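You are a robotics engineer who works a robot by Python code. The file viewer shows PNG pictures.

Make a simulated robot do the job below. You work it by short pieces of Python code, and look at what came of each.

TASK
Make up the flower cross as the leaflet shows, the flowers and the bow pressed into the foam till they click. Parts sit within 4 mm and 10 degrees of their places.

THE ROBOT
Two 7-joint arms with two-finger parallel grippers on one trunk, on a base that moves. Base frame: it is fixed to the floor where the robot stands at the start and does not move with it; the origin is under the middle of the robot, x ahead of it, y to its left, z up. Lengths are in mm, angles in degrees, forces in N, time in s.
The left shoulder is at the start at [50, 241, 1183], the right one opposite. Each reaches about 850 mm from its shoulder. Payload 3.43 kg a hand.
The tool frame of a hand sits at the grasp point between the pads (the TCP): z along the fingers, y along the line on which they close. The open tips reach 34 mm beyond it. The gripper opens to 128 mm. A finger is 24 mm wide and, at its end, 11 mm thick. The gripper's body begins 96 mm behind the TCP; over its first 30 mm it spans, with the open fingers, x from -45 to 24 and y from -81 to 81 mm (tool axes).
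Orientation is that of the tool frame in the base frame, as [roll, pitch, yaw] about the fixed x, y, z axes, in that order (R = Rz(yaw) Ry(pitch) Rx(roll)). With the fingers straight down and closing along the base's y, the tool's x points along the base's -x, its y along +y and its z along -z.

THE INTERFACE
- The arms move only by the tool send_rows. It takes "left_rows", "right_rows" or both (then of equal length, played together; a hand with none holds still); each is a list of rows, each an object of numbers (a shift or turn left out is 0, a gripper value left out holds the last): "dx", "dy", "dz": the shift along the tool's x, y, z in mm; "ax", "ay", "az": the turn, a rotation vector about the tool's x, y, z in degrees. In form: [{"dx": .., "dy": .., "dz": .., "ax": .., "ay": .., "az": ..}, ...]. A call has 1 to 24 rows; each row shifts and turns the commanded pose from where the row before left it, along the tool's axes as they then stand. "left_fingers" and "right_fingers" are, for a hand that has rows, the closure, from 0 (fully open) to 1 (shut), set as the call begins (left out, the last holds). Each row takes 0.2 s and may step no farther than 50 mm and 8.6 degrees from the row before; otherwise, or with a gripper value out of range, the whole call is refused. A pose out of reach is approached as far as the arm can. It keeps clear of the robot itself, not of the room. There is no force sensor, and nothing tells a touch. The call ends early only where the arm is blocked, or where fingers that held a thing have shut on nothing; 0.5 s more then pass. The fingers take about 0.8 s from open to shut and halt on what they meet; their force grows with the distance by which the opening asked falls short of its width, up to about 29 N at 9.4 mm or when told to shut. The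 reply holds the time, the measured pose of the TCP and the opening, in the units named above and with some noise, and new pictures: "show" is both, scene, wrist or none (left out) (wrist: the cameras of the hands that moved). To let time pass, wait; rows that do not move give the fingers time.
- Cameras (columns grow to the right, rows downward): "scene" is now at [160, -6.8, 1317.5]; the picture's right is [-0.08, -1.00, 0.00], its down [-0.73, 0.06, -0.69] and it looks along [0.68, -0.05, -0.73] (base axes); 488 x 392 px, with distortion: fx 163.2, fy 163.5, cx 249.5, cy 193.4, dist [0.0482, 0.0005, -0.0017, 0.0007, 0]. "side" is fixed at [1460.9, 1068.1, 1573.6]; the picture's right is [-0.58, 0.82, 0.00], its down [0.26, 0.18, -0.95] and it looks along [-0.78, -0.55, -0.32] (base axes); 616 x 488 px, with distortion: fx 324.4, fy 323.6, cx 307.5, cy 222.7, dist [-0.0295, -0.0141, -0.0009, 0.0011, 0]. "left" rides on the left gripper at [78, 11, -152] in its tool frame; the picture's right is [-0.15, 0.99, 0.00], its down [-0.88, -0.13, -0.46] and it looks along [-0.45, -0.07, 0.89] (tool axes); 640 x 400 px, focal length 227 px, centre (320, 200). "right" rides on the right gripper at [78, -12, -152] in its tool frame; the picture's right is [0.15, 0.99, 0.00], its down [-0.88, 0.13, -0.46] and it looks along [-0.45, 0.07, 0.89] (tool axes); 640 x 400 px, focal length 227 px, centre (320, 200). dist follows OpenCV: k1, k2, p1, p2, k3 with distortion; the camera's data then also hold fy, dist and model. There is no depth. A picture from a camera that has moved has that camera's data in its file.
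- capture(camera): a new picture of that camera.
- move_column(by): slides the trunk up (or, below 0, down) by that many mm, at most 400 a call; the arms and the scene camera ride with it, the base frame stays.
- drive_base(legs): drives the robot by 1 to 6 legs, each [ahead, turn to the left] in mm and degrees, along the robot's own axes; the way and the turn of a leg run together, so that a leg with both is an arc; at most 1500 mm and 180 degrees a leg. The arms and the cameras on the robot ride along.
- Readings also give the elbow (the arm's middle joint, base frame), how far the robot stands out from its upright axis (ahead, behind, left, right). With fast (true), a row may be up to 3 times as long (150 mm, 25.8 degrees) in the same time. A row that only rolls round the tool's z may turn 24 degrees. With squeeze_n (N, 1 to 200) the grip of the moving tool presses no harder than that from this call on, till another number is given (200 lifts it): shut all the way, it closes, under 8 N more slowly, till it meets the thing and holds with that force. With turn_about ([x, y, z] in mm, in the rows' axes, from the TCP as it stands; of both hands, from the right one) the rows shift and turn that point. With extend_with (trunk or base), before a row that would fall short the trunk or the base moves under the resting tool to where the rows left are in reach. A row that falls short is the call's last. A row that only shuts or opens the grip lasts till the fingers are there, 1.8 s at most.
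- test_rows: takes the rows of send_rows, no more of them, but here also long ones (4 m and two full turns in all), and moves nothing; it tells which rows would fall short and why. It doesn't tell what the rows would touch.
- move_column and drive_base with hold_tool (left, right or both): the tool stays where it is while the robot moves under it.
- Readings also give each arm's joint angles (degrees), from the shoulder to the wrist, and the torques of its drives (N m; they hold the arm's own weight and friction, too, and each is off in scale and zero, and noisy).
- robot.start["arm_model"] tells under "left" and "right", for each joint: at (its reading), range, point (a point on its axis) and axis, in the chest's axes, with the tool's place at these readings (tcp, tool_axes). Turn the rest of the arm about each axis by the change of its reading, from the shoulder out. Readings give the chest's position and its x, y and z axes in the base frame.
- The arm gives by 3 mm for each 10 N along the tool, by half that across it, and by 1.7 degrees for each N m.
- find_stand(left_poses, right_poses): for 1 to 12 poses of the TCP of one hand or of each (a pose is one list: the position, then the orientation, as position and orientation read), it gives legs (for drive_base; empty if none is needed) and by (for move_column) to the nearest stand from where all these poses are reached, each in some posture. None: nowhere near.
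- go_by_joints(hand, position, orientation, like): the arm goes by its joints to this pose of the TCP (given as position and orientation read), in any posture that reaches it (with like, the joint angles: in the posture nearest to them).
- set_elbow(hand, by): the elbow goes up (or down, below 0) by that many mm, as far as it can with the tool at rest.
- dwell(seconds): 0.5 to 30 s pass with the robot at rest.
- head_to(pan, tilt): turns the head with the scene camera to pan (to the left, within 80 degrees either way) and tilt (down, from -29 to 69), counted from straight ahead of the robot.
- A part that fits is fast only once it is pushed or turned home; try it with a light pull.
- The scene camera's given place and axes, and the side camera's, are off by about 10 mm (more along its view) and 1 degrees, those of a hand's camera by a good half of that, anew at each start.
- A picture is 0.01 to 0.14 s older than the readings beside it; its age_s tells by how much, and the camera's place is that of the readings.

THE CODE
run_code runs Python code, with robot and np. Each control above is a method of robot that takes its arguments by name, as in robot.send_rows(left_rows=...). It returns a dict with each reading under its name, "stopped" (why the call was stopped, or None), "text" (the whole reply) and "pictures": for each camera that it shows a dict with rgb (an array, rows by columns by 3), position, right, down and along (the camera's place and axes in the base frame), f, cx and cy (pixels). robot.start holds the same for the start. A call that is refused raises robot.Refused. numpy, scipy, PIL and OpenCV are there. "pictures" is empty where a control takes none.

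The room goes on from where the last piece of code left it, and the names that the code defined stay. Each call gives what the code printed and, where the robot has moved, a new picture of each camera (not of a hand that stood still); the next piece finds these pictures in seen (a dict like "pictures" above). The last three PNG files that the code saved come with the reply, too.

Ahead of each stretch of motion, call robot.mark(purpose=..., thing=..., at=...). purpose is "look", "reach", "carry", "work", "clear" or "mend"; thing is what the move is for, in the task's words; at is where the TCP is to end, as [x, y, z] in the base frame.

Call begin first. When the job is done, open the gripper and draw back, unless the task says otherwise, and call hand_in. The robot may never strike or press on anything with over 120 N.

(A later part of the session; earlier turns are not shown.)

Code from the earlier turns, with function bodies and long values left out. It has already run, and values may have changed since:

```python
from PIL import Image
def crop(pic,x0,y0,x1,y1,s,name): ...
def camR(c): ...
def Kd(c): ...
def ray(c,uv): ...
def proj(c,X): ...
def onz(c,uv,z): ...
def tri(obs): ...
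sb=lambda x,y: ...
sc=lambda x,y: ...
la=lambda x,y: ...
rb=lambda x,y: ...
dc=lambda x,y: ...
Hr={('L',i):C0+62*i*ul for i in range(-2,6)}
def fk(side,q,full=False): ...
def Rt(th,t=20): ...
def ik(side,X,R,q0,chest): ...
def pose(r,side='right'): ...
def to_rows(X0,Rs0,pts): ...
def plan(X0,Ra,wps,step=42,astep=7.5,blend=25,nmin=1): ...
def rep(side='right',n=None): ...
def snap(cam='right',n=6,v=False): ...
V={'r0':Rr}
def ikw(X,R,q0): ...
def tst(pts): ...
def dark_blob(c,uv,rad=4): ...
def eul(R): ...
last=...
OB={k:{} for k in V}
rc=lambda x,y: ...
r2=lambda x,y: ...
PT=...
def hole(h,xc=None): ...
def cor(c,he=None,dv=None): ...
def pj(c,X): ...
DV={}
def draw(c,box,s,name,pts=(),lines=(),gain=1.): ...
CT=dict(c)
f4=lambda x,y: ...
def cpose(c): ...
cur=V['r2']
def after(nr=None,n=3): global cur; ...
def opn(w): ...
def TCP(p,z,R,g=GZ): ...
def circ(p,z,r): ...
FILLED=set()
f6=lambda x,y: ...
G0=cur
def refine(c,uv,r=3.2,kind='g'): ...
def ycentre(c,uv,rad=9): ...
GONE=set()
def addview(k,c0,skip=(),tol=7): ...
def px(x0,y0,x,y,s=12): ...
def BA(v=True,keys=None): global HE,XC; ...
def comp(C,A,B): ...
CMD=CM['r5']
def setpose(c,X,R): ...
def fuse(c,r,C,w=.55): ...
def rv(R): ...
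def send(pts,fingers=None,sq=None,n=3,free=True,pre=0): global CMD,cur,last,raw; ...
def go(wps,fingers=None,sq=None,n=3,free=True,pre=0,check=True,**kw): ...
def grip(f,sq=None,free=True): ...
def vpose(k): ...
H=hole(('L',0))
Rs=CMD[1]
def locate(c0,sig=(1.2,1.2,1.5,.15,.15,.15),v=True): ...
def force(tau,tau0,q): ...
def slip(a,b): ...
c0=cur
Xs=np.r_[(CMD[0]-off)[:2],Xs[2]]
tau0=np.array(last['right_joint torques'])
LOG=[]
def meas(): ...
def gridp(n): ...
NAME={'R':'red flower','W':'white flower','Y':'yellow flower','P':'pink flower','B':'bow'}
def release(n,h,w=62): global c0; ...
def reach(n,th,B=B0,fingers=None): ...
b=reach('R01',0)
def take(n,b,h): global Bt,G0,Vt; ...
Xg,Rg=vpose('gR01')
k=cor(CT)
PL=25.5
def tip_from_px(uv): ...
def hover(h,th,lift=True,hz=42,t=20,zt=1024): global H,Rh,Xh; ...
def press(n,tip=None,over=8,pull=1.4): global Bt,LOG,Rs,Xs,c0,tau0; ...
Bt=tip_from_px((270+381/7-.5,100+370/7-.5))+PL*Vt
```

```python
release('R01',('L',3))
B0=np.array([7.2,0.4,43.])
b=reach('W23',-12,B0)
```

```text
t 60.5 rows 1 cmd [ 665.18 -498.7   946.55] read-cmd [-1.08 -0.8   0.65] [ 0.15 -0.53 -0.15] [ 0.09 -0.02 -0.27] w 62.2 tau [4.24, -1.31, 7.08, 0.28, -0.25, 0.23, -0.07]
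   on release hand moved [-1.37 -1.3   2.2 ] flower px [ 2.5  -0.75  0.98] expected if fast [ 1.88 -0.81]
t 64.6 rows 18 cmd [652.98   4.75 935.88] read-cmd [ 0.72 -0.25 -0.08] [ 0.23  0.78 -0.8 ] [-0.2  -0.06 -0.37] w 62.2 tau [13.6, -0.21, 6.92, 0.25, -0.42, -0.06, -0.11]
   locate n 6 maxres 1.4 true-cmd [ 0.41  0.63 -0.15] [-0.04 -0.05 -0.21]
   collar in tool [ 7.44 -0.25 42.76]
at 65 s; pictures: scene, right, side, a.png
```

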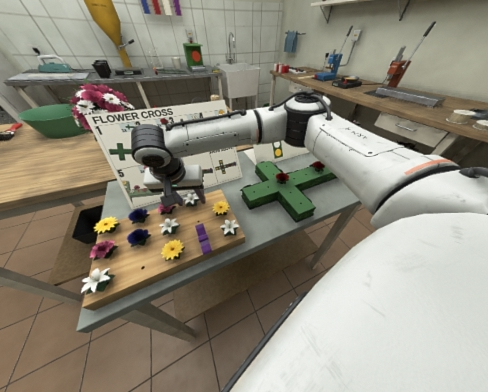

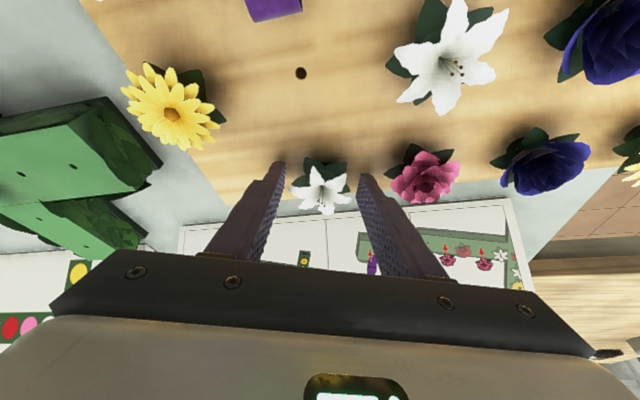

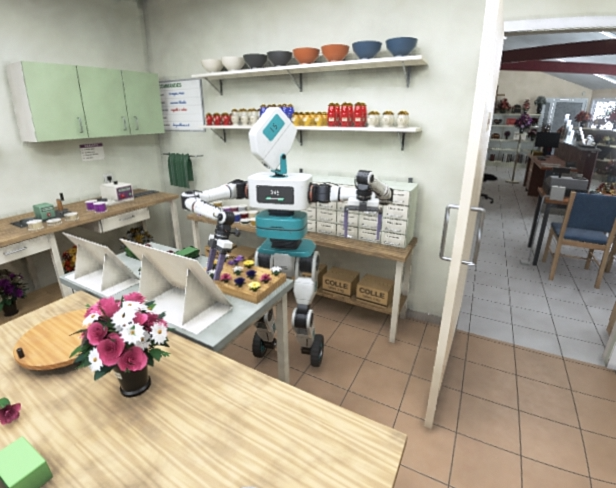

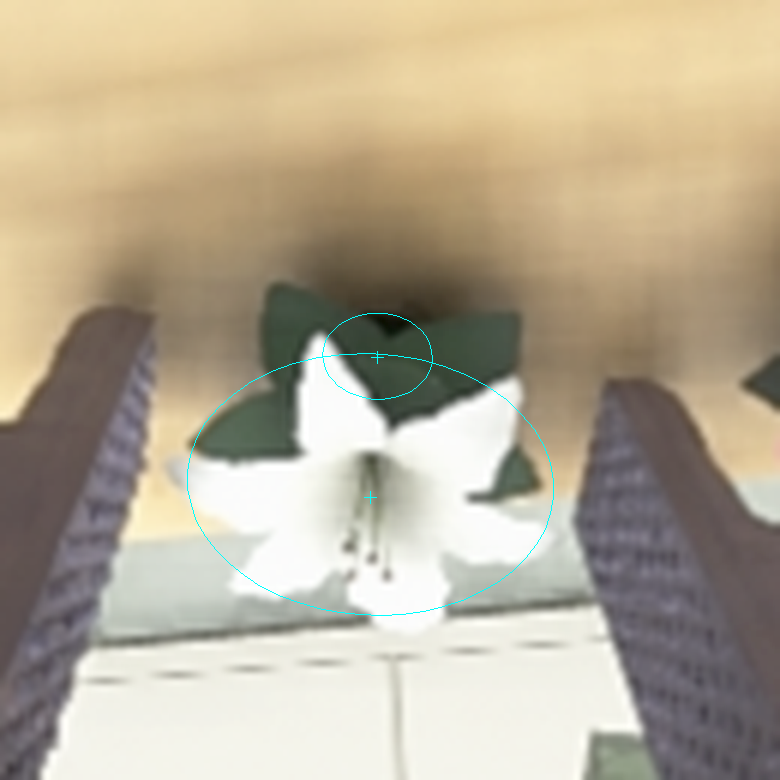

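```python
def take(n,b,h):
    global Bt,G0,Vt
    e=b[1]-0.2;ca=cur
    if abs(e)>0.9:send([(CMD[0]+CMD[1]@np.array([0,e*.7,0]),CMD[1])]*2,1.0)
    else:grip(1.0)
    G0=cur;Xt,Rr_=locate(cur,sig=(.7,.7,.7,.1,.1,.1));Bt=Rr_.T@(gridp(n)-Xt);Vt=Rr_.T@[0,0,1.];print('   collar in tool',Bt,'moved px',slip(ca,cur))
    addview('g'+n,cur,skip=(n,));GONE.add(n)
    robot.mark(purpose='carry',thing=NAME[n[0]]+' to its hole in the cross',at=(hole(h)+[0,0,43]).round().tolist())
take('W23',b,('A',1))
assert 44<last['right_gripper_width']<51
hover(('A',1),-8)
```

```text
t 65.7 rows 1 cmd [652.98   4.75 935.88] read-cmd [ 0.72 -0.15 -0.18] [ 0.29  0.87 -0.86] [-0.28  0.06 -0.3 ] w 46.2 tau [14.13, -0.16, 6.81, 0.45, -0.44, -0.15, -0.05]
   locate n 6 maxres 2.4 true-cmd [ 0.68  0.58 -0.53] [-0.04 -0.01 -0.21]
   collar in tool [ 7.54 -0.26 42.32] moved px [0.25 0.25 0.99]
t 68.7 rows 13 cmd [ 704.99 -318.77  986.65] read-cmd [ 0.11  0.87 -0.85] [-0.02  1.84 -2.07] [-0.28  0.04  0.1 ] w 46.2 tau [8.22, -0.35, 6.89, 0.58, -0.31, 0.16, -0.04]
   locate n 6 maxres 1.2 true-cmd [ 0.12  1.18 -1.55] [-0.21  0.    0.06]
   collar - hole [ 0.12  1.03 40.46] lean [0.01 0.17] slip [0.   0.   0.98]
   predicted tip at [333.1  344.17]
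at 69 s; pictures: scene, right, side, a.png
```

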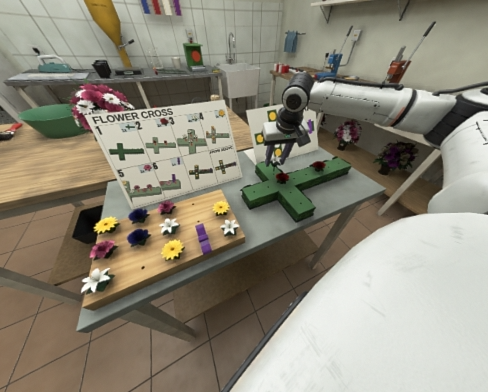

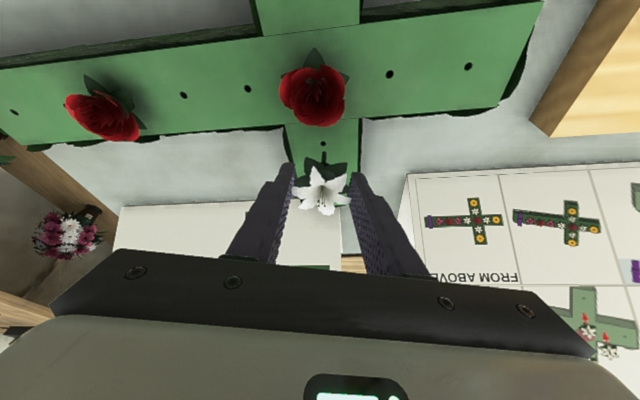

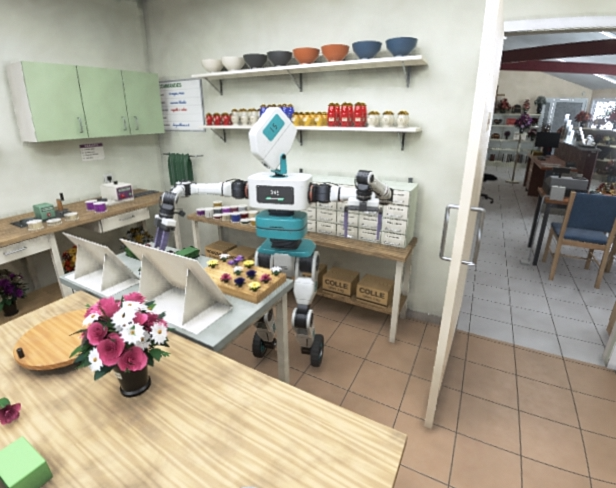

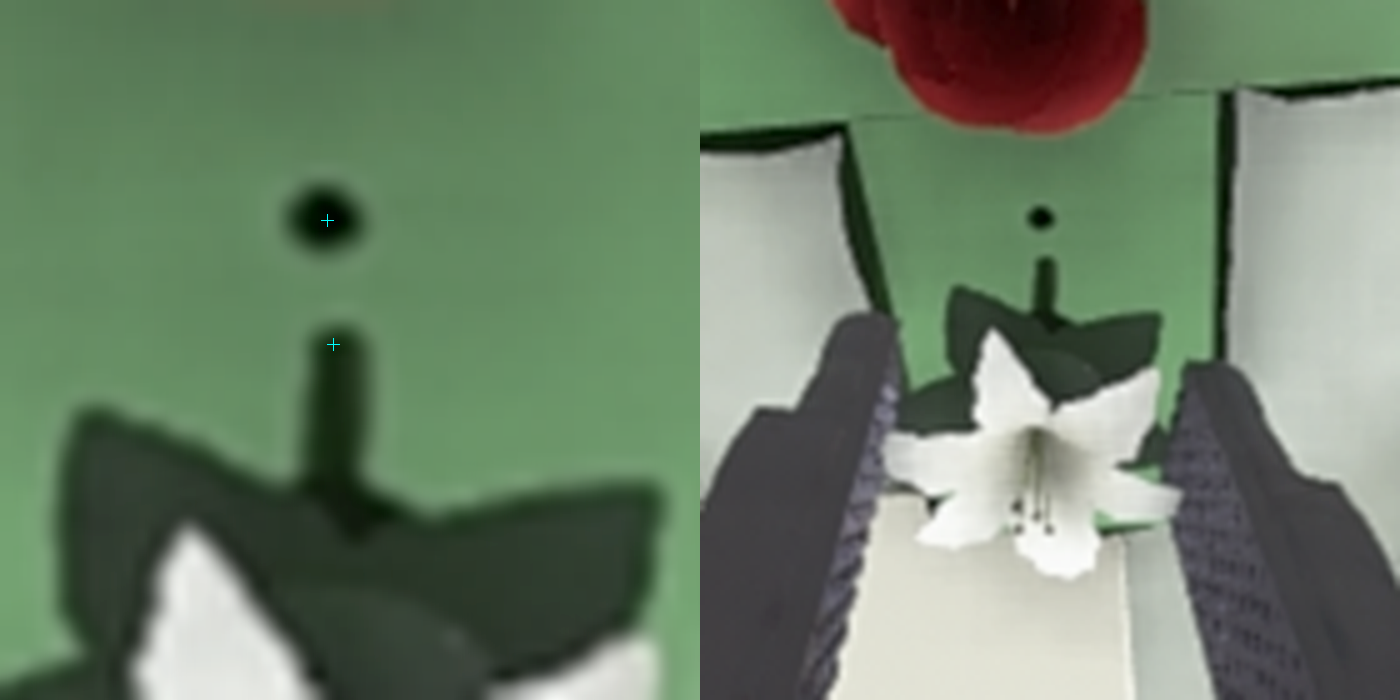

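```python
def press(n,tip=None,over=8,pull=1.4):
    global Xs,Rs,tau0,c0,LOG,Bt
    if tip is not None:
        Bn=tip_from_px((300+tip[0]/14-.5,128+tip[1]/14-.5))+PL*Vt;print('   tip correction',Bn-Bt);Bt=Bn
    Rs=CMD[1];Xn=H-Rs@Bt;d=(Xh+Rh@Bt)-(CMD[0]+Rs@Bt)
    Xs=Xn-d*[.75,.75,0];c0=cur;LOG=[];tau0=np.array(last['right_joint torques'])
    go([(Xs+[0,0,16],Rs)],step=10,free=False);o,F,s=meas()
    if o[2]>18.3 or abs(s[1])>1.5:print(np.array(LOG));return False
    robot.mark(purpose='work',thing='press the %s into the foam till it clicks'%NAME[n[0]],at=Xs.round().tolist())
    go([(Xs+[0,0,-over],Rs)],step=8,free=False);o1,F,s=meas()
    if abs(o1[2])>1.5:print(np.array(LOG));return False
    robot.mark(purpose='work',thing='light pull on the '+NAME[n[0]],at=Xs.round().tolist())
    z=o1[2]+pull-0.6*(o[2]-16)
    send([(Xs+[0,0,v],Rs) for v in (-over+(z+over)*.45,z-1.2,z)],free=False);o2,F,s=meas()
    print(np.array(LOG));ok=abs(o2[2]-o1[2])<0.25;print('HOLDS' if ok else 'NOT FAST');return ok
ok=press('W23',(338,349))
```

```text
tip correction [-0.31  0.39  0.11]
t 69.9 rows 4 cmd [ 704.52 -319.88  960.65] read-cmd [-0.52 -0.52 -0.55] [ 0.81  0.36 -0.41] [-0.28  0.04 -0.  ] w 46.2 tau [7.68, -0.53, 6.76, 0.26, -0.37, -0.07, -0.06]
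t 70.9 rows 4 cmd [ 704.52 -319.88  936.65] read-cmd [-0.42 -1.42  7.15] [0.17 2.07 7.26] [-0.31 -0.16  0.1 ] w 46.2 tau [2.85, -0.28, 2.86, -0.14, 0.16, -0.03, -0.06]
t 71.7 rows 3 cmd [ 704.52 -319.88  945.81] read-cmd [-0.32 -1.52 -2.01] [ 0.35  1.49 -1.3 ] [-0.29 -0.06  0.1 ] w 46.2 tau [9.37, 1.92, 7.97, 0.06, -0.77, -0.42, -0.05]
[[ 16.     0.09  -0.76  14.98   0.8   -0.09  -1.3    0.  ]
 [ -8.     0.52  -0.16  -0.86   2.74  -0.46 -13.1    0.  ]
 [  1.15   0.53  -0.16  -0.81  -2.74  -3.72   5.42   0.  ]]
HOLDS
at 72 s; pictures: scene, right, side
```

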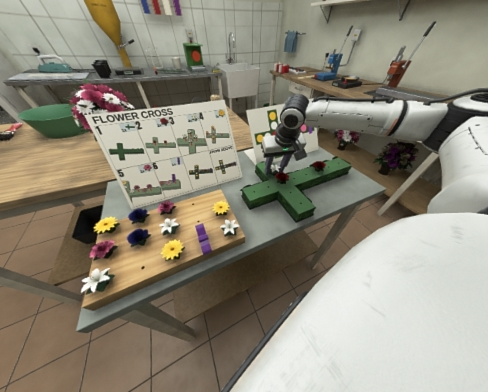

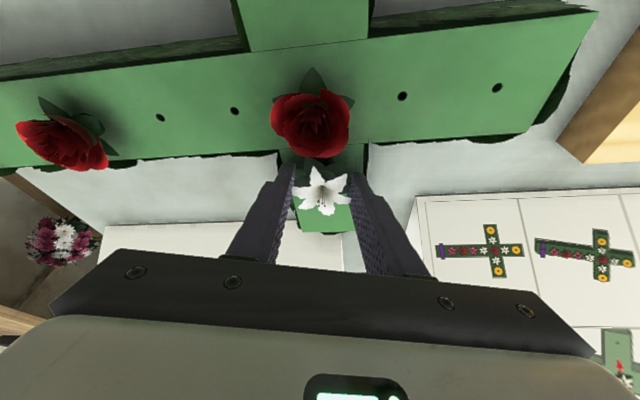

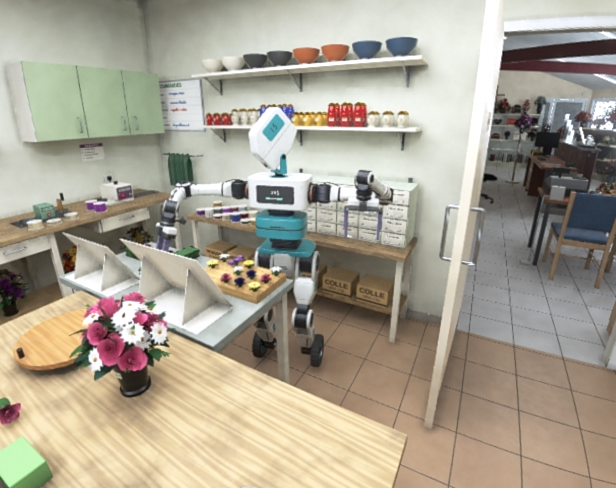

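```python
release('W23',('A',1))
PT['hW23']=gridp('W23')
b=reach('W00',0,B0)
```

```text
t 72.6 rows 1 cmd [ 704.52 -319.88  945.81] read-cmd [-0.12 -1.52  0.49] [-0.66 -0.09  1.56] [ 0.17 -0.13  0.07] w 61.7 tau [8.31, 0.54, 6.96, 0.44, -0.28, 0.19, -0.1]
   on release hand moved [-0.39 -1.39  1.93] flower px [ 2.   -1.5   0.99] expected if fast [ 1.72 -1.32]
t 76.7 rows 19 cmd [472.1  212.47 935.88] read-cmd [ 1.5  -2.77 -0.48] [ 1.39 -2.02 -0.2 ] [ 0.19 -0.   -0.13] w 61.7 tau [12.74, 0.49, 6.38, 0.46, -0.43, -0.12, -0.03]
   locate n 4 maxres 1.1 true-cmd [ 0.64 -1.89 -0.38] [ 0.07  0.02 -0.07]
   collar in tool [ 7.66  2.25 42.43]
at 77 s; pictures: scene, right, side, a.png
```

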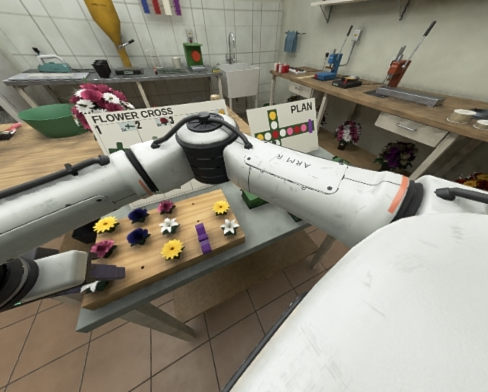

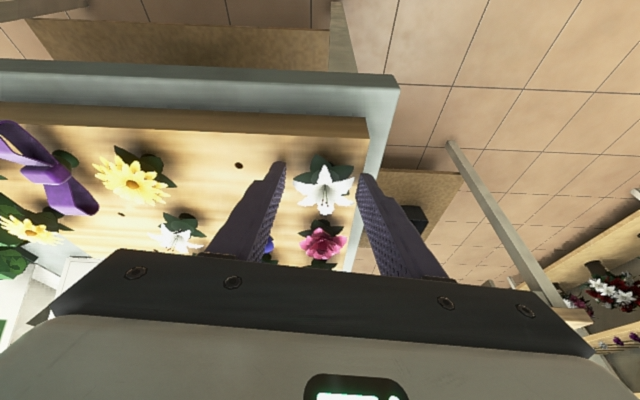

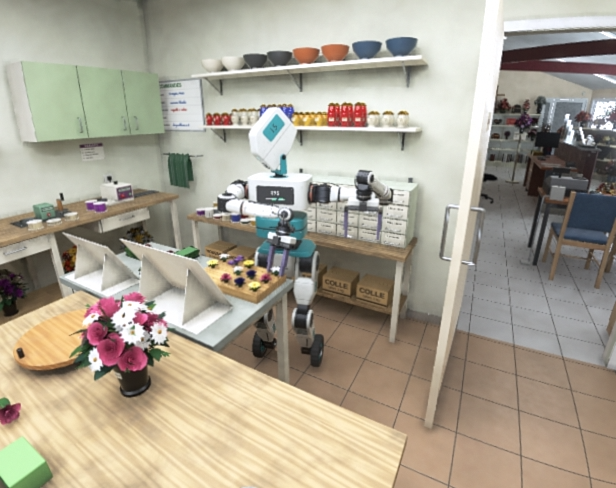

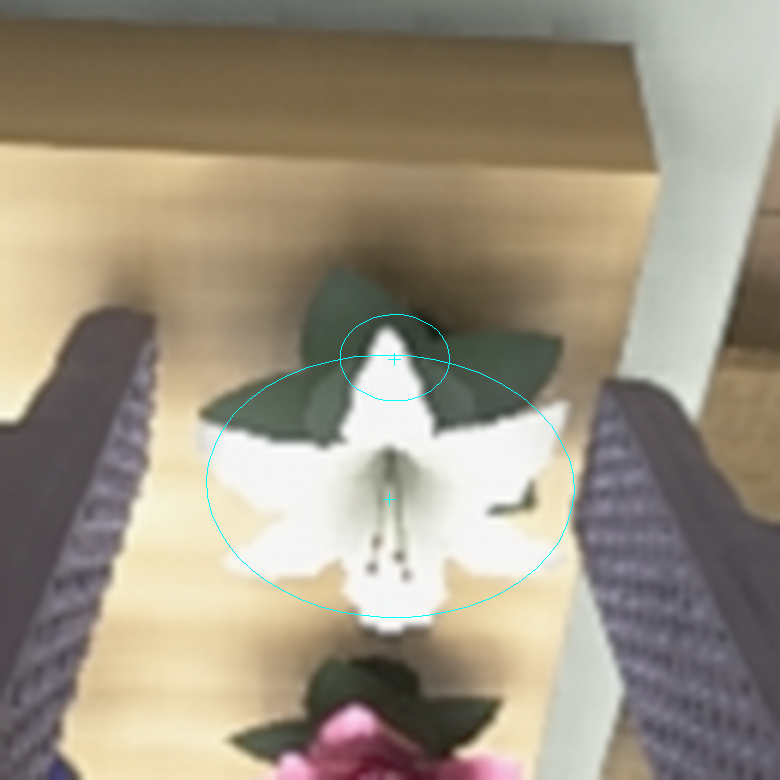

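```python
take('W00',b,('A',-1))
assert 44<last['right_gripper_width']<51
hover(('A',-1),5)
```

```text
t 77.9 rows 2 cmd [472.1  213.9  935.88] read-cmd [ 2.5  -1.4   0.12] [ 1.07 -1.76 -0.12] [ 0.19 -0.   -0.13] w 48.4 tau [12.5, 0.43, 6.27, 0.42, -0.43, -0.2, -0.09]
   locate n 3 maxres 0.9 true-cmd [ 0.57 -1.42 -0.57] [ 0.07  0.04 -0.07]
   collar in tool [ 7.51  0.34 42.28] moved px [-3.    0.5   0.99]
t 82.2 rows 19 cmd [ 589.58 -333.94  986.6 ] read-cmd [-1.18 -0.56  0.1 ] [-0.73  0.56 -0.25] [-0.2   0.18 -0.07] w 48.4 tau [3.77, 0.24, 6.13, -0.14, -0.25, 0.24, -0.1]
   locate n 9 maxres 1.3 true-cmd [ 0.06  0.14 -0.59] [-0.1   0.1  -0.08]
   collar - hole [-0.01  0.06 41.4 ] lean [0.05 0.17] slip [ 0.   -0.25  0.96]
   predicted tip at [340.89 346.22]
at 82 s; pictures: scene, right, side, a.png
```

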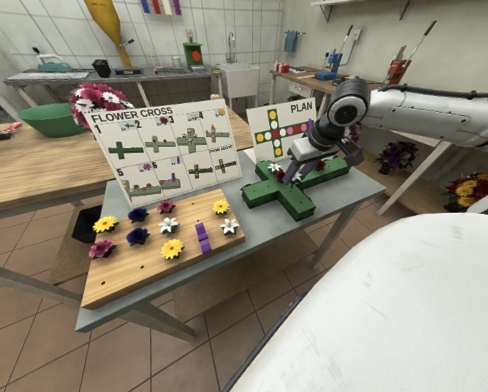

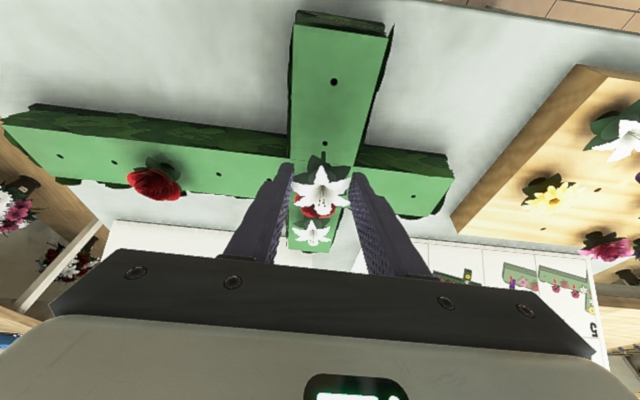

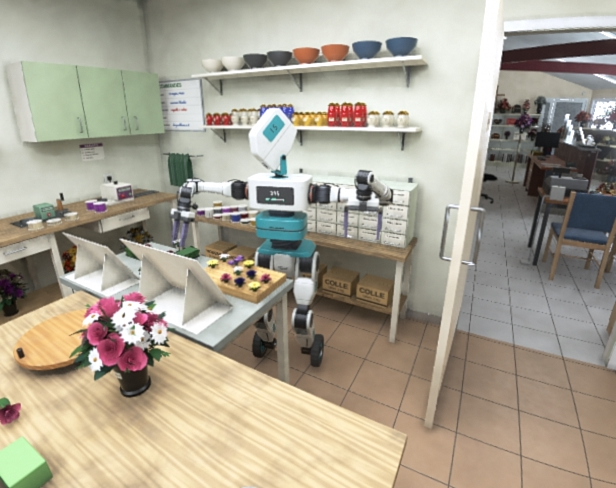

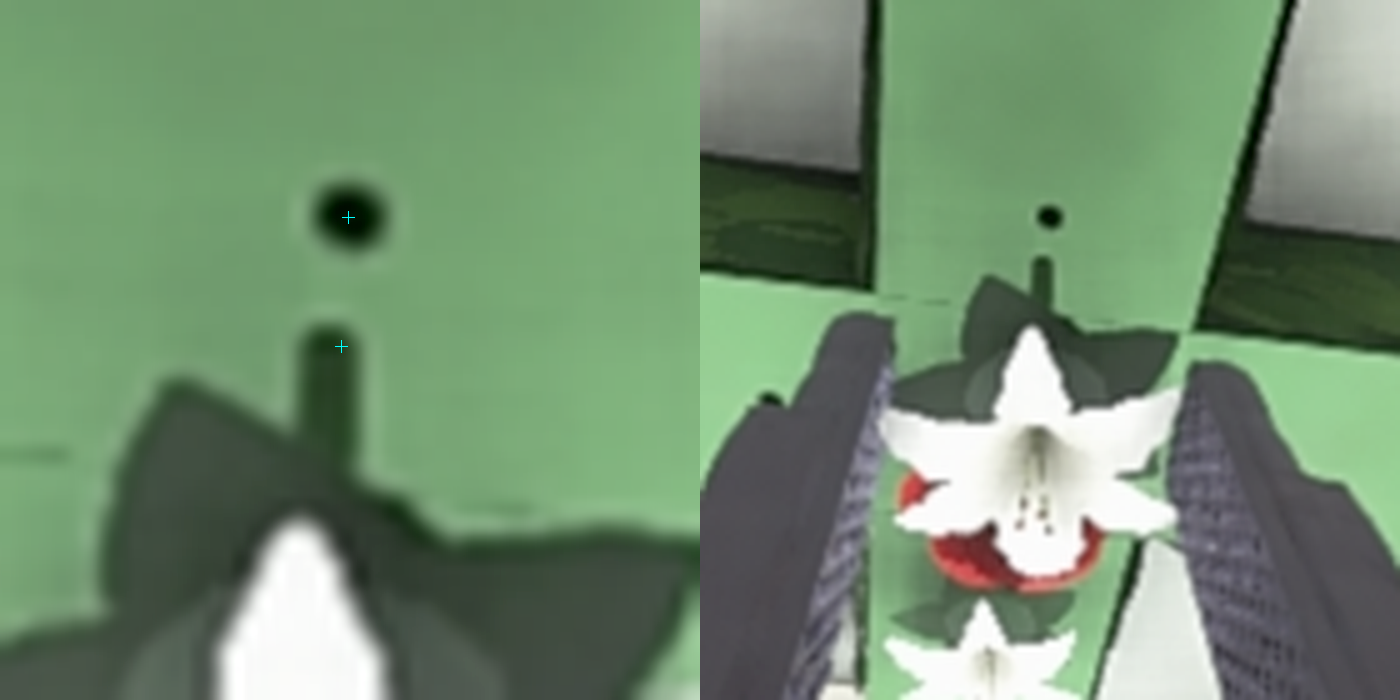

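```python
ok=press('W00',(329,344),pull=1.3)
```

```text
tip correction [ 0.04 -0.82 -0.02]
t 83.3 rows 4 cmd [ 589.56 -333.16  960.6 ] read-cmd [-0.26  0.66 -0.  ] [-0.03 -0.7   0.01] [-0.01  0.1  -0.2 ] w 48.4 tau [3.57, 0.62, 6.12, 0.46, -0.39, 0.18, -0.08]
t 84.7 rows 6 cmd [ 589.56 -333.16  936.6 ] read-cmd [-0.26  0.06  8.2 ] [-0.8  -0.01  8.02] [ 0.31 -0.37 -0.2 ] w 48.4 tau [-1.22, -0.04, 1.07, -0.32, -0.1, -0.03, -0.14]
t 85.6 rows 3 cmd [ 589.56 -333.16  946.83] read-cmd [-0.06  0.06 -2.03] [-1.81 -0.48 -1.56] [ 0.18  0.12 -0.23] w 48.4 tau [5.24, 0.28, 8.26, -0.41, -0.94, 0.3, -0.17]
[[ 16.     0.15  -0.65  14.64  -1.79  -0.27   1.15   0.  ]
 [ -8.    -0.27  -0.28   0.12   2.27   0.23 -16.43   0.  ]
 [  2.23  -0.32  -0.35   0.13   0.75  -0.51   4.95   0.  ]]
HOLDS
at 86 s; pictures: scene, right, side
```

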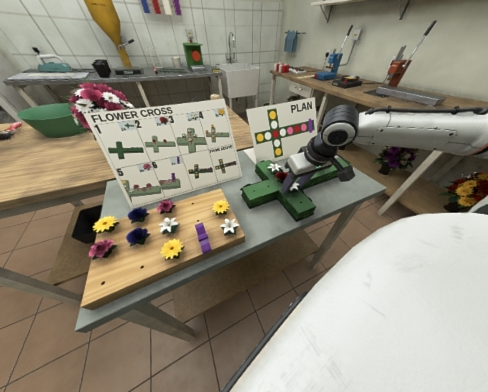

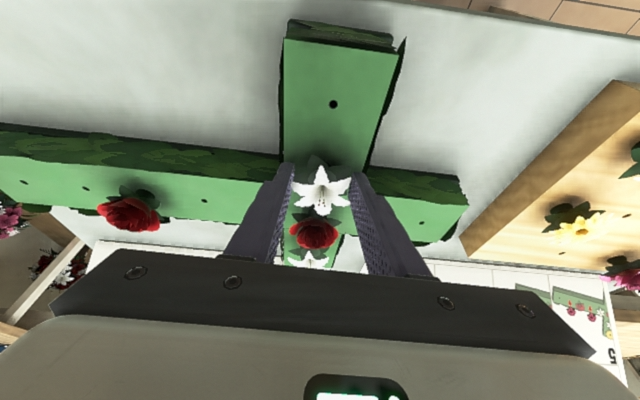

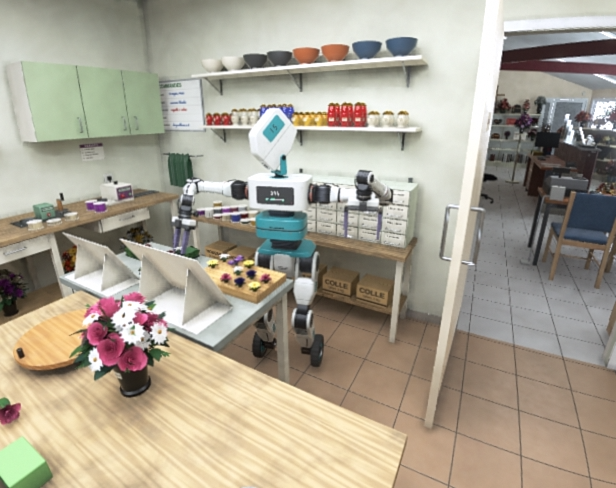

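```python
release('W00',('A',-1))
PT['hW00']=gridp('W00')
b=reach('W04',-30,B0)
print(last['right_joint angles'])
```

```text
t 86.6 rows 1 cmd [ 589.56 -333.16  946.83] read-cmd [ 0.14 -1.14 -0.33] [ 0.52 -0.26  1.41] [ 0.18  0.12 -0.23] w 62.3 tau [3.77, 0.16, 5.97, 0.38, -0.28, 0.09, -0.1]
   on release hand moved [ 1.15 -0.32  2.1 ] flower px [ 0.75 -3.    0.99] expected if fast [ 0.81 -2.79]
t 89.5 rows 12 cmd [507.05 -86.   935.88] read-cmd [-0.95 -2.    1.22] [ 0.78 -0.79 -0.2 ] [-0.31 -0.17 -0.17] w 62.3 tau [10.39, 0.15, 5.75, 0.77, -0.34, -0.29, -0.1]
   locate n 3 maxres 1.5 true-cmd [ 0.11 -0.89  0.01] [-0.29  0.01 -0.01]
   collar in tool [ 7.81  1.3  42.8 ]
[95.3, 38.9, -100.9, 128.7, 76.2, -97.5, 141.7]
at 89 s; pictures: scene, right, side, a.png
```

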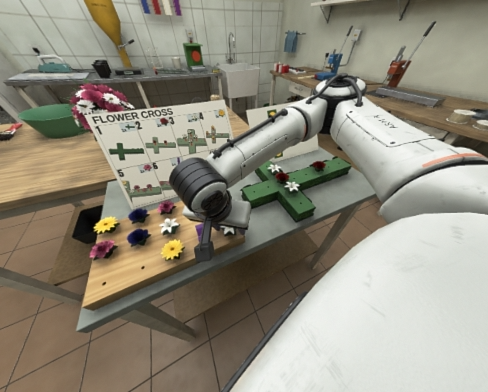

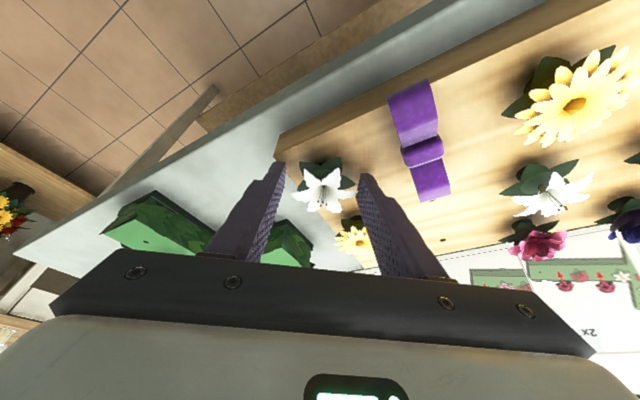

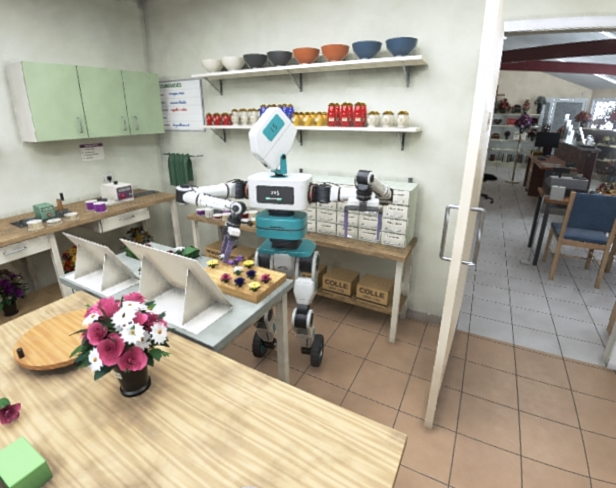

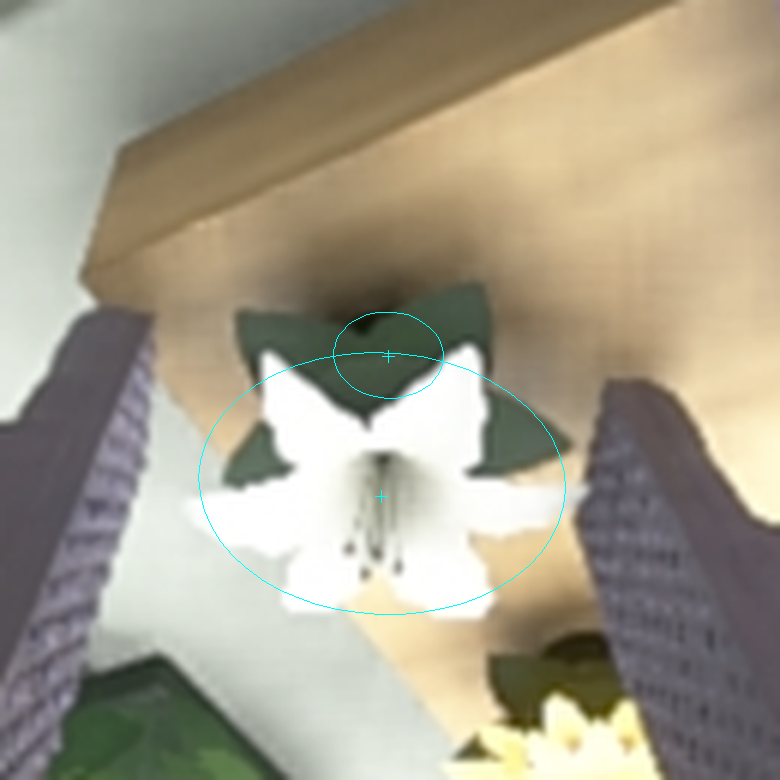

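```python
take('W04',b,('L',1))
assert 44<last['right_gripper_width']<52
hover(('L',1),-66)
print(last['right_joint angles'])
```

```text
t 90.7 rows 2 cmd [507.44 -85.33 935.88] read-cmd [-0.14 -1.37  2.52] [-0.19 -0.2  -0.08] [-0.18 -0.13 -0.13] w 48.8 tau [10.59, -0.22, 5.68, 0.51, -0.3, -0.38, -0.07]
   locate n 3 maxres 1.2 true-cmd [-0.09 -0.68  0.1 ] [-0.21  0.05  0.02]
   collar in tool [ 7.53  0.42 42.99] moved px [-1.75  0.    0.99]
t 93.7 rows 13 cmd [ 657.57 -377.38  987.28] read-cmd [-1.67 -3.32 -0.38] [-0.6  -2.53  0.05] [-0.4  -0.08  0.17] w 48.8 tau [8.19, -2.4, 6.69, 0.35, -0.32, -0.16, -0.08]
   locate n 2 maxres 1.1 true-cmd [ 0.36 -1.79 -0.41] [-0.26 -0.03  0.17]
   collar - hole [ 0.4  -1.98 41.62] lean [-0.19  0.11] slip [0.   0.   0.96]
   predicted tip at [343.75 343.05]
[105.4, 80.2, -102.8, 105.5, 74.2, -99.3, 111.0]
at 94 s; pictures: scene, right, side, a.png
```

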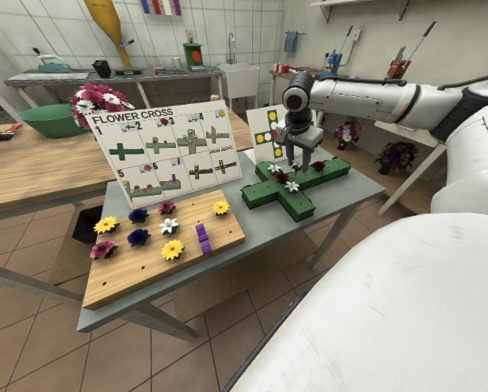

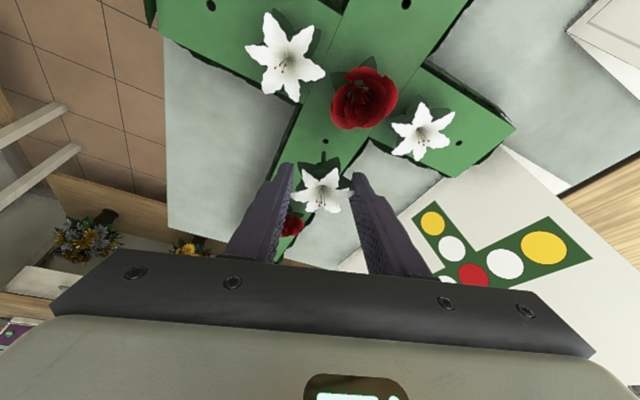

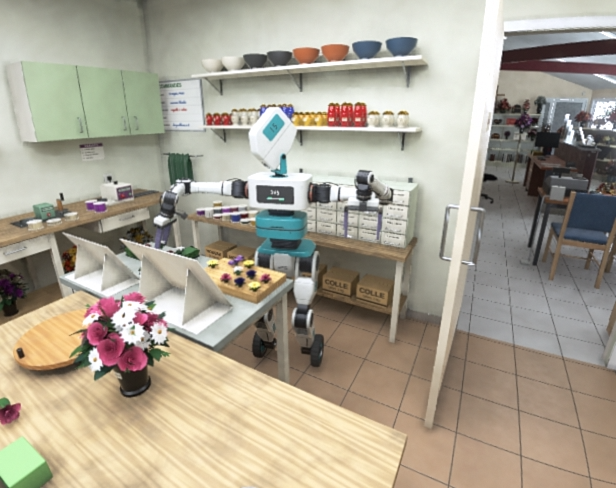

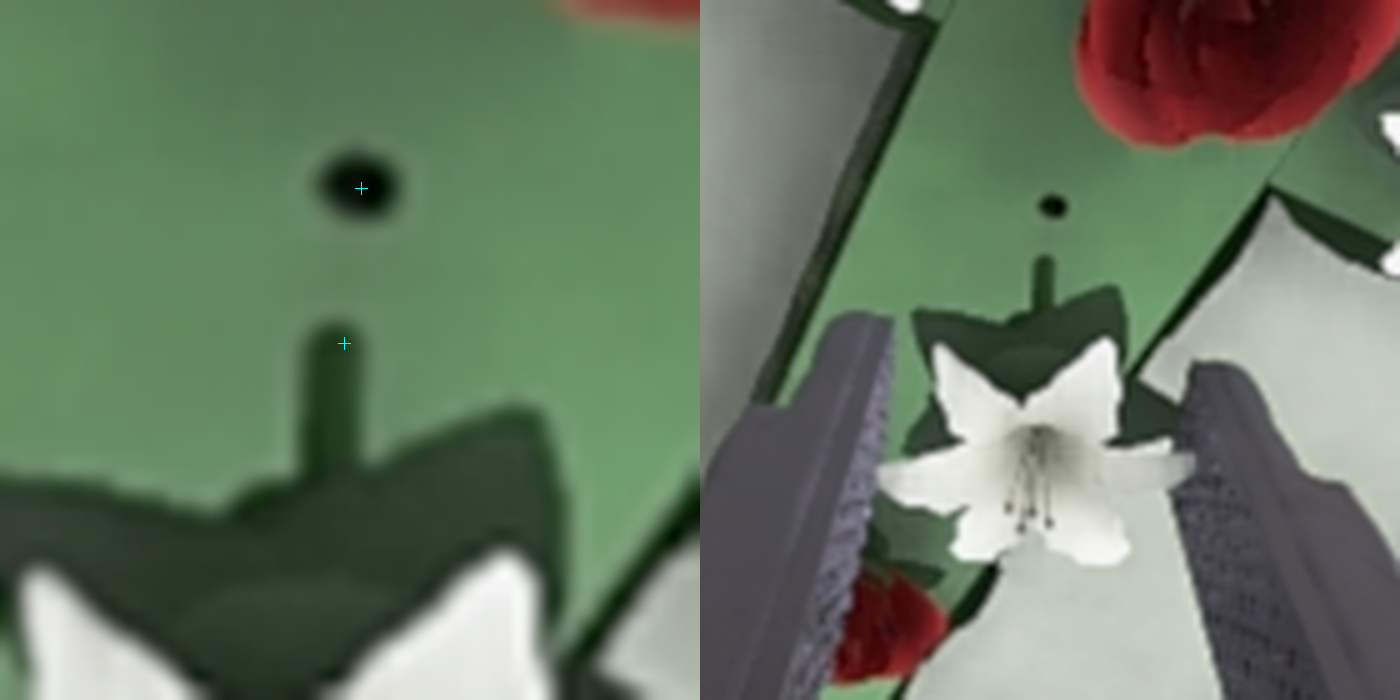

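```python
def addview(k,c0,skip=(),tol=6):
    V[k]=c0;c=cor(c0);OB[k]={};out={}
    for h in list(Hr)+[p for p in PT if p[0] in 'hY']:
        if h in skip or h in FILLED or h in GONE:continue
        X=hole(h) if isinstance(h,tuple) else PT[h];d=(X-c['position'])@c['along']
        if d<40:continue
        uv=pj(c,X);e=pj(c,circ(X,X[2],2.8));r=np.linalg.norm(e-uv,axis=1).max()+1.6;ex=np.abs(e-uv).max(0)
        if not(2<uv[0]<637 and 2<uv[1]<300):continue
        if h[0]=='Y': b=ycentre(c0,uv,int(r*2.2+2))
        else:
            b=None
            for dr in (0,2,4):
                b=refine(c0,uv,r+dr,'g' if isinstance(h,tuple) else 'w')
                if b is not None:break
        if b is not None and np.linalg.norm(b-uv)<tol and ex[0]-.3<b[0]<639.3-ex[0] and b[1]>ex[1]-.5:OB[k][h]=b;out[h]=(b-uv).round(1).tolist()
    return out
print(addview('hL1',cur))
Xh,Rh=locate(cur,sig=(1,1,1,.12,.12,.12));print(Xh+Rh@Bt-H)
ok=press('W04',(334,345),pull=1.3)
```

```text
{('L', 1): [-0.4, -0.7], ('A', -2): [-1.1, -2.2], ('A', 2): [0.1, -0.2]}
   locate n 3 maxres 1.1 true-cmd [ 0.42 -1.85 -0.46] [-0.26 -0.02  0.2 ]
[ 0.46 -2.03 41.57]
   tip correction [-0.25 -0.63  0.09]
t 94.8 rows 4 cmd [ 657.69 -375.35  961.28] read-cmd [-0.29 -2.65  1.32] [ 0.73 -1.09  1.25] [-0.44  0.01  0.13] w 48.8 tau [7.77, -3.25, 6.66, 0.39, -0.18, 0.07, -0.06]
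t 96.0 rows 4 cmd [ 657.69 -375.35  937.28] read-cmd [-0.49 -2.65  8.42] [-0.89 -1.37  7.01] [-0.53 -0.03 -0.17] w 48.8 tau [3.75, -4.63, 3.97, 1.06, 0.72, 2.39, 0.1]
t 96.8 rows 3 cmd [ 657.69 -375.35  945.62] read-cmd [-0.39 -2.85  0.18] [ 1.85 -1.01  0.39] [-0.35  0.05 -0.17] w 48.8 tau [9.24, -3.47, 7.98, 1.04, -0.41, 0.83, -0.08]
[[ 16.     0.16   0.5   17.13   1.11   1.37  -1.8    0.  ]
 [ -8.    -0.16  -0.35  -0.28   6.16   5.3  -17.36   0.  ]
 [  0.34  -0.15  -0.36  -0.23   1.74   2.67   1.21   0.  ]]
HOLDS
at 97 s; pictures: scene, right, side
```

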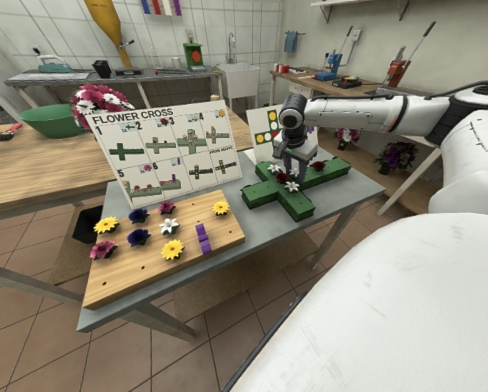

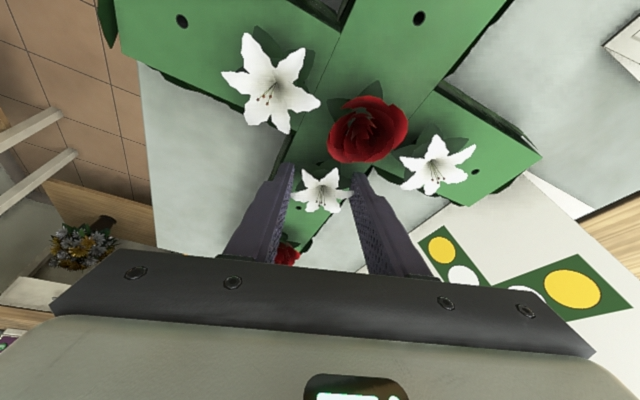

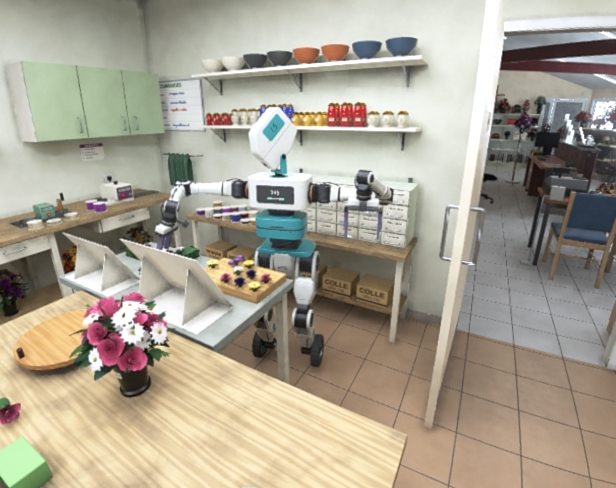

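```python
def release(n,h,w=62):
    robot.mark(purpose='clear',thing=NAME[n[0]],at=np.r_[CMD[0][:2],1005].round().tolist())
    ca=cur;Xa,Ra=locate(ca,v=False);ka=cor(ca,dv=DV['tmp']);ta=np.array(last['right_joint torques'])
    grip(opn(w),free=False);Xb,Rb=locate(cur,v=False);kb=cor(cur,dv=DV['tmp']);Hh=hole(h)+[0,0,28]
    print('   on release hand moved',Xb-Xa,'pull was',force(ta,np.array(last['right_joint torques']),last['right_joint angles']),'flower px',slip(ca,cur),'expected if fast',pj(kb,Hh)-pj(ka,Hh))
    FILLED.add(h);PT['h'+n]=gridp(n);return (Xb-Xa)[2]
up=release('W04',('L',1))
if up>0.4:b=reach('W12',-28,B0)
```

```text
t 97.6 rows 1 cmd [ 657.69 -375.35  945.62] read-cmd [ 0.31 -0.55  1.28] [ 0.87  1.29 -0.29] [-0.35  0.05 -0.17] w 62.7 tau [8.51, -2.05, 6.5, 0.11, -0.4, -0.27, -0.1]
   on release hand moved [0.63 2.07 0.98] pull was [1.82 3.53 0.63] flower px [-2.25  0.5   0.99] expected if fast [-2.01  0.34]
t 101.3 rows 17 cmd [567.5   73.74 935.88] read-cmd [ 0.3   0.46 -0.38] [ 1.31  2.54 -1.77] [ 0.  -0.  -0.2] w 62.7 tau [13.82, 0.61, 6.43, 0.02, -0.4, -0.22, -0.02]
   locate n 5 maxres 2.0 true-cmd [ 0.71  0.93 -1.06] [ 0.08  0.01 -0.1 ]
   collar in tool [ 6.97 -0.79 41.95]
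at 101 s; pictures: scene, right, side, a.png
```

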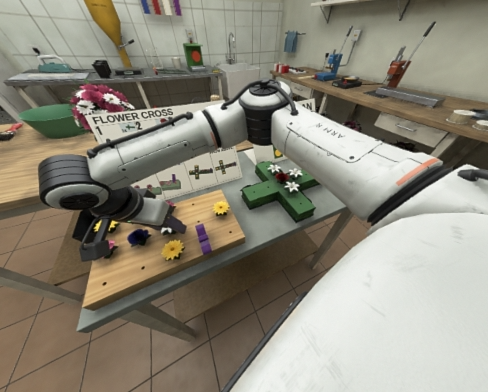

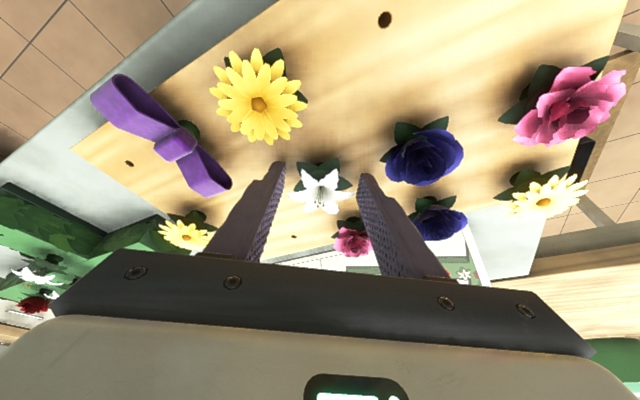

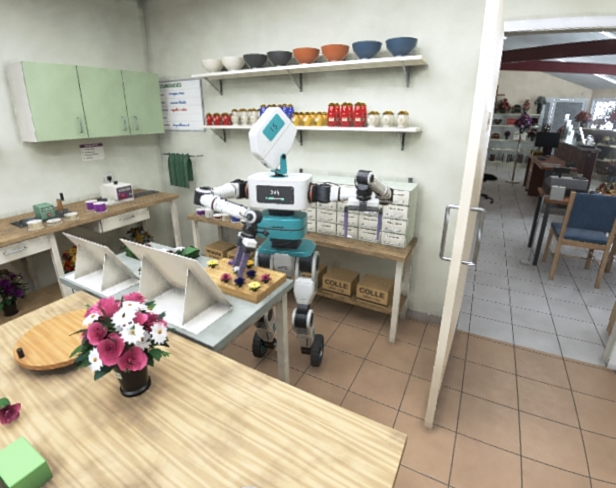

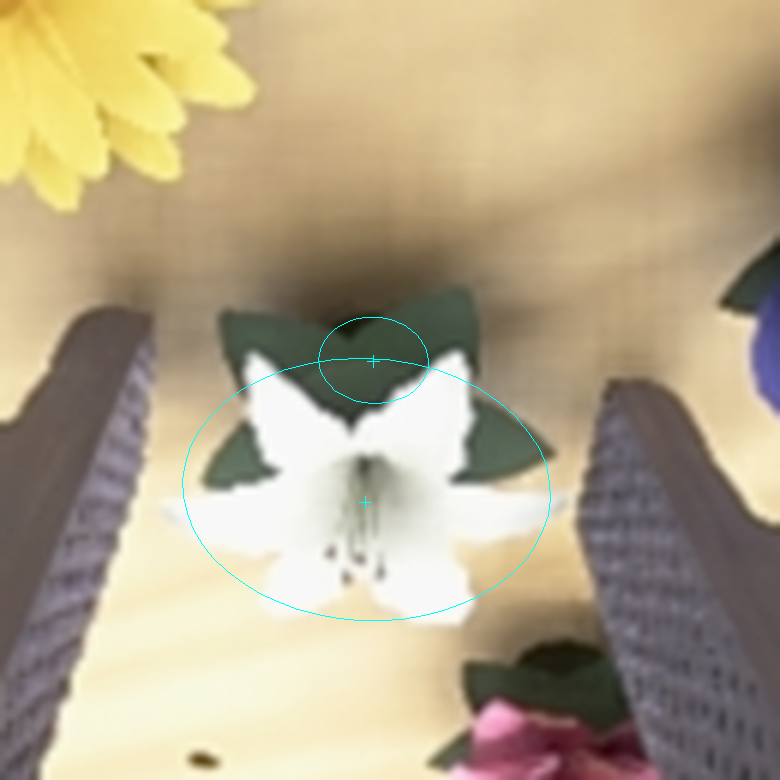

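```python
take('W12',b,('L',-1))
assert 44<last['right_gripper_width']<52
hover(('L',-1),-60)
print(last['right_joint angles'],OB['hL-1'].keys())
```

```text
t 102.6 rows 2 cmd [567.17  73.13 935.88] read-cmd [ 1.83 -0.03  0.42] [1.29 1.04 0.65] [ 0.08 -0.04 -0.17] w 48.4 tau [14.08, -0.33, 6.38, -0.32, -0.37, -0.32, -0.07]
   locate n 5 maxres 1.9 true-cmd [ 0.78  0.93 -0.06] [ 0.16  0.05 -0.06]
   collar in tool [ 7.33 -0.17 42.87] moved px [1.5  0.25 0.99]
t 105.8 rows 14 cmd [ 644.4  -262.01  987.1 ] read-cmd [-1.4   0.21  0.9 ] [-0.44  1.21  0.23] [-0.18  0.11 -0.27] w 48.4 tau [9.78, -1.51, 6.55, 0.14, -0.39, -0.22, -0.02]
   locate n 3 maxres 1.0 true-cmd [-0.86  1.2   0.42] [-0.05  0.11 -0.09]
   collar - hole [-0.95  1.16 42.42] lean [0.15 0.21] slip [ 0.   -0.25  0.91]
   predicted tip at [332.57 345.88]
[103.9, 65.2, -102.0, 109.7, 79.4, -100.5, 124.7] dict_keys([('L', -2), ('L', -1), ('A', -2)])
at 106 s; pictures: scene, right, side, a.png
```

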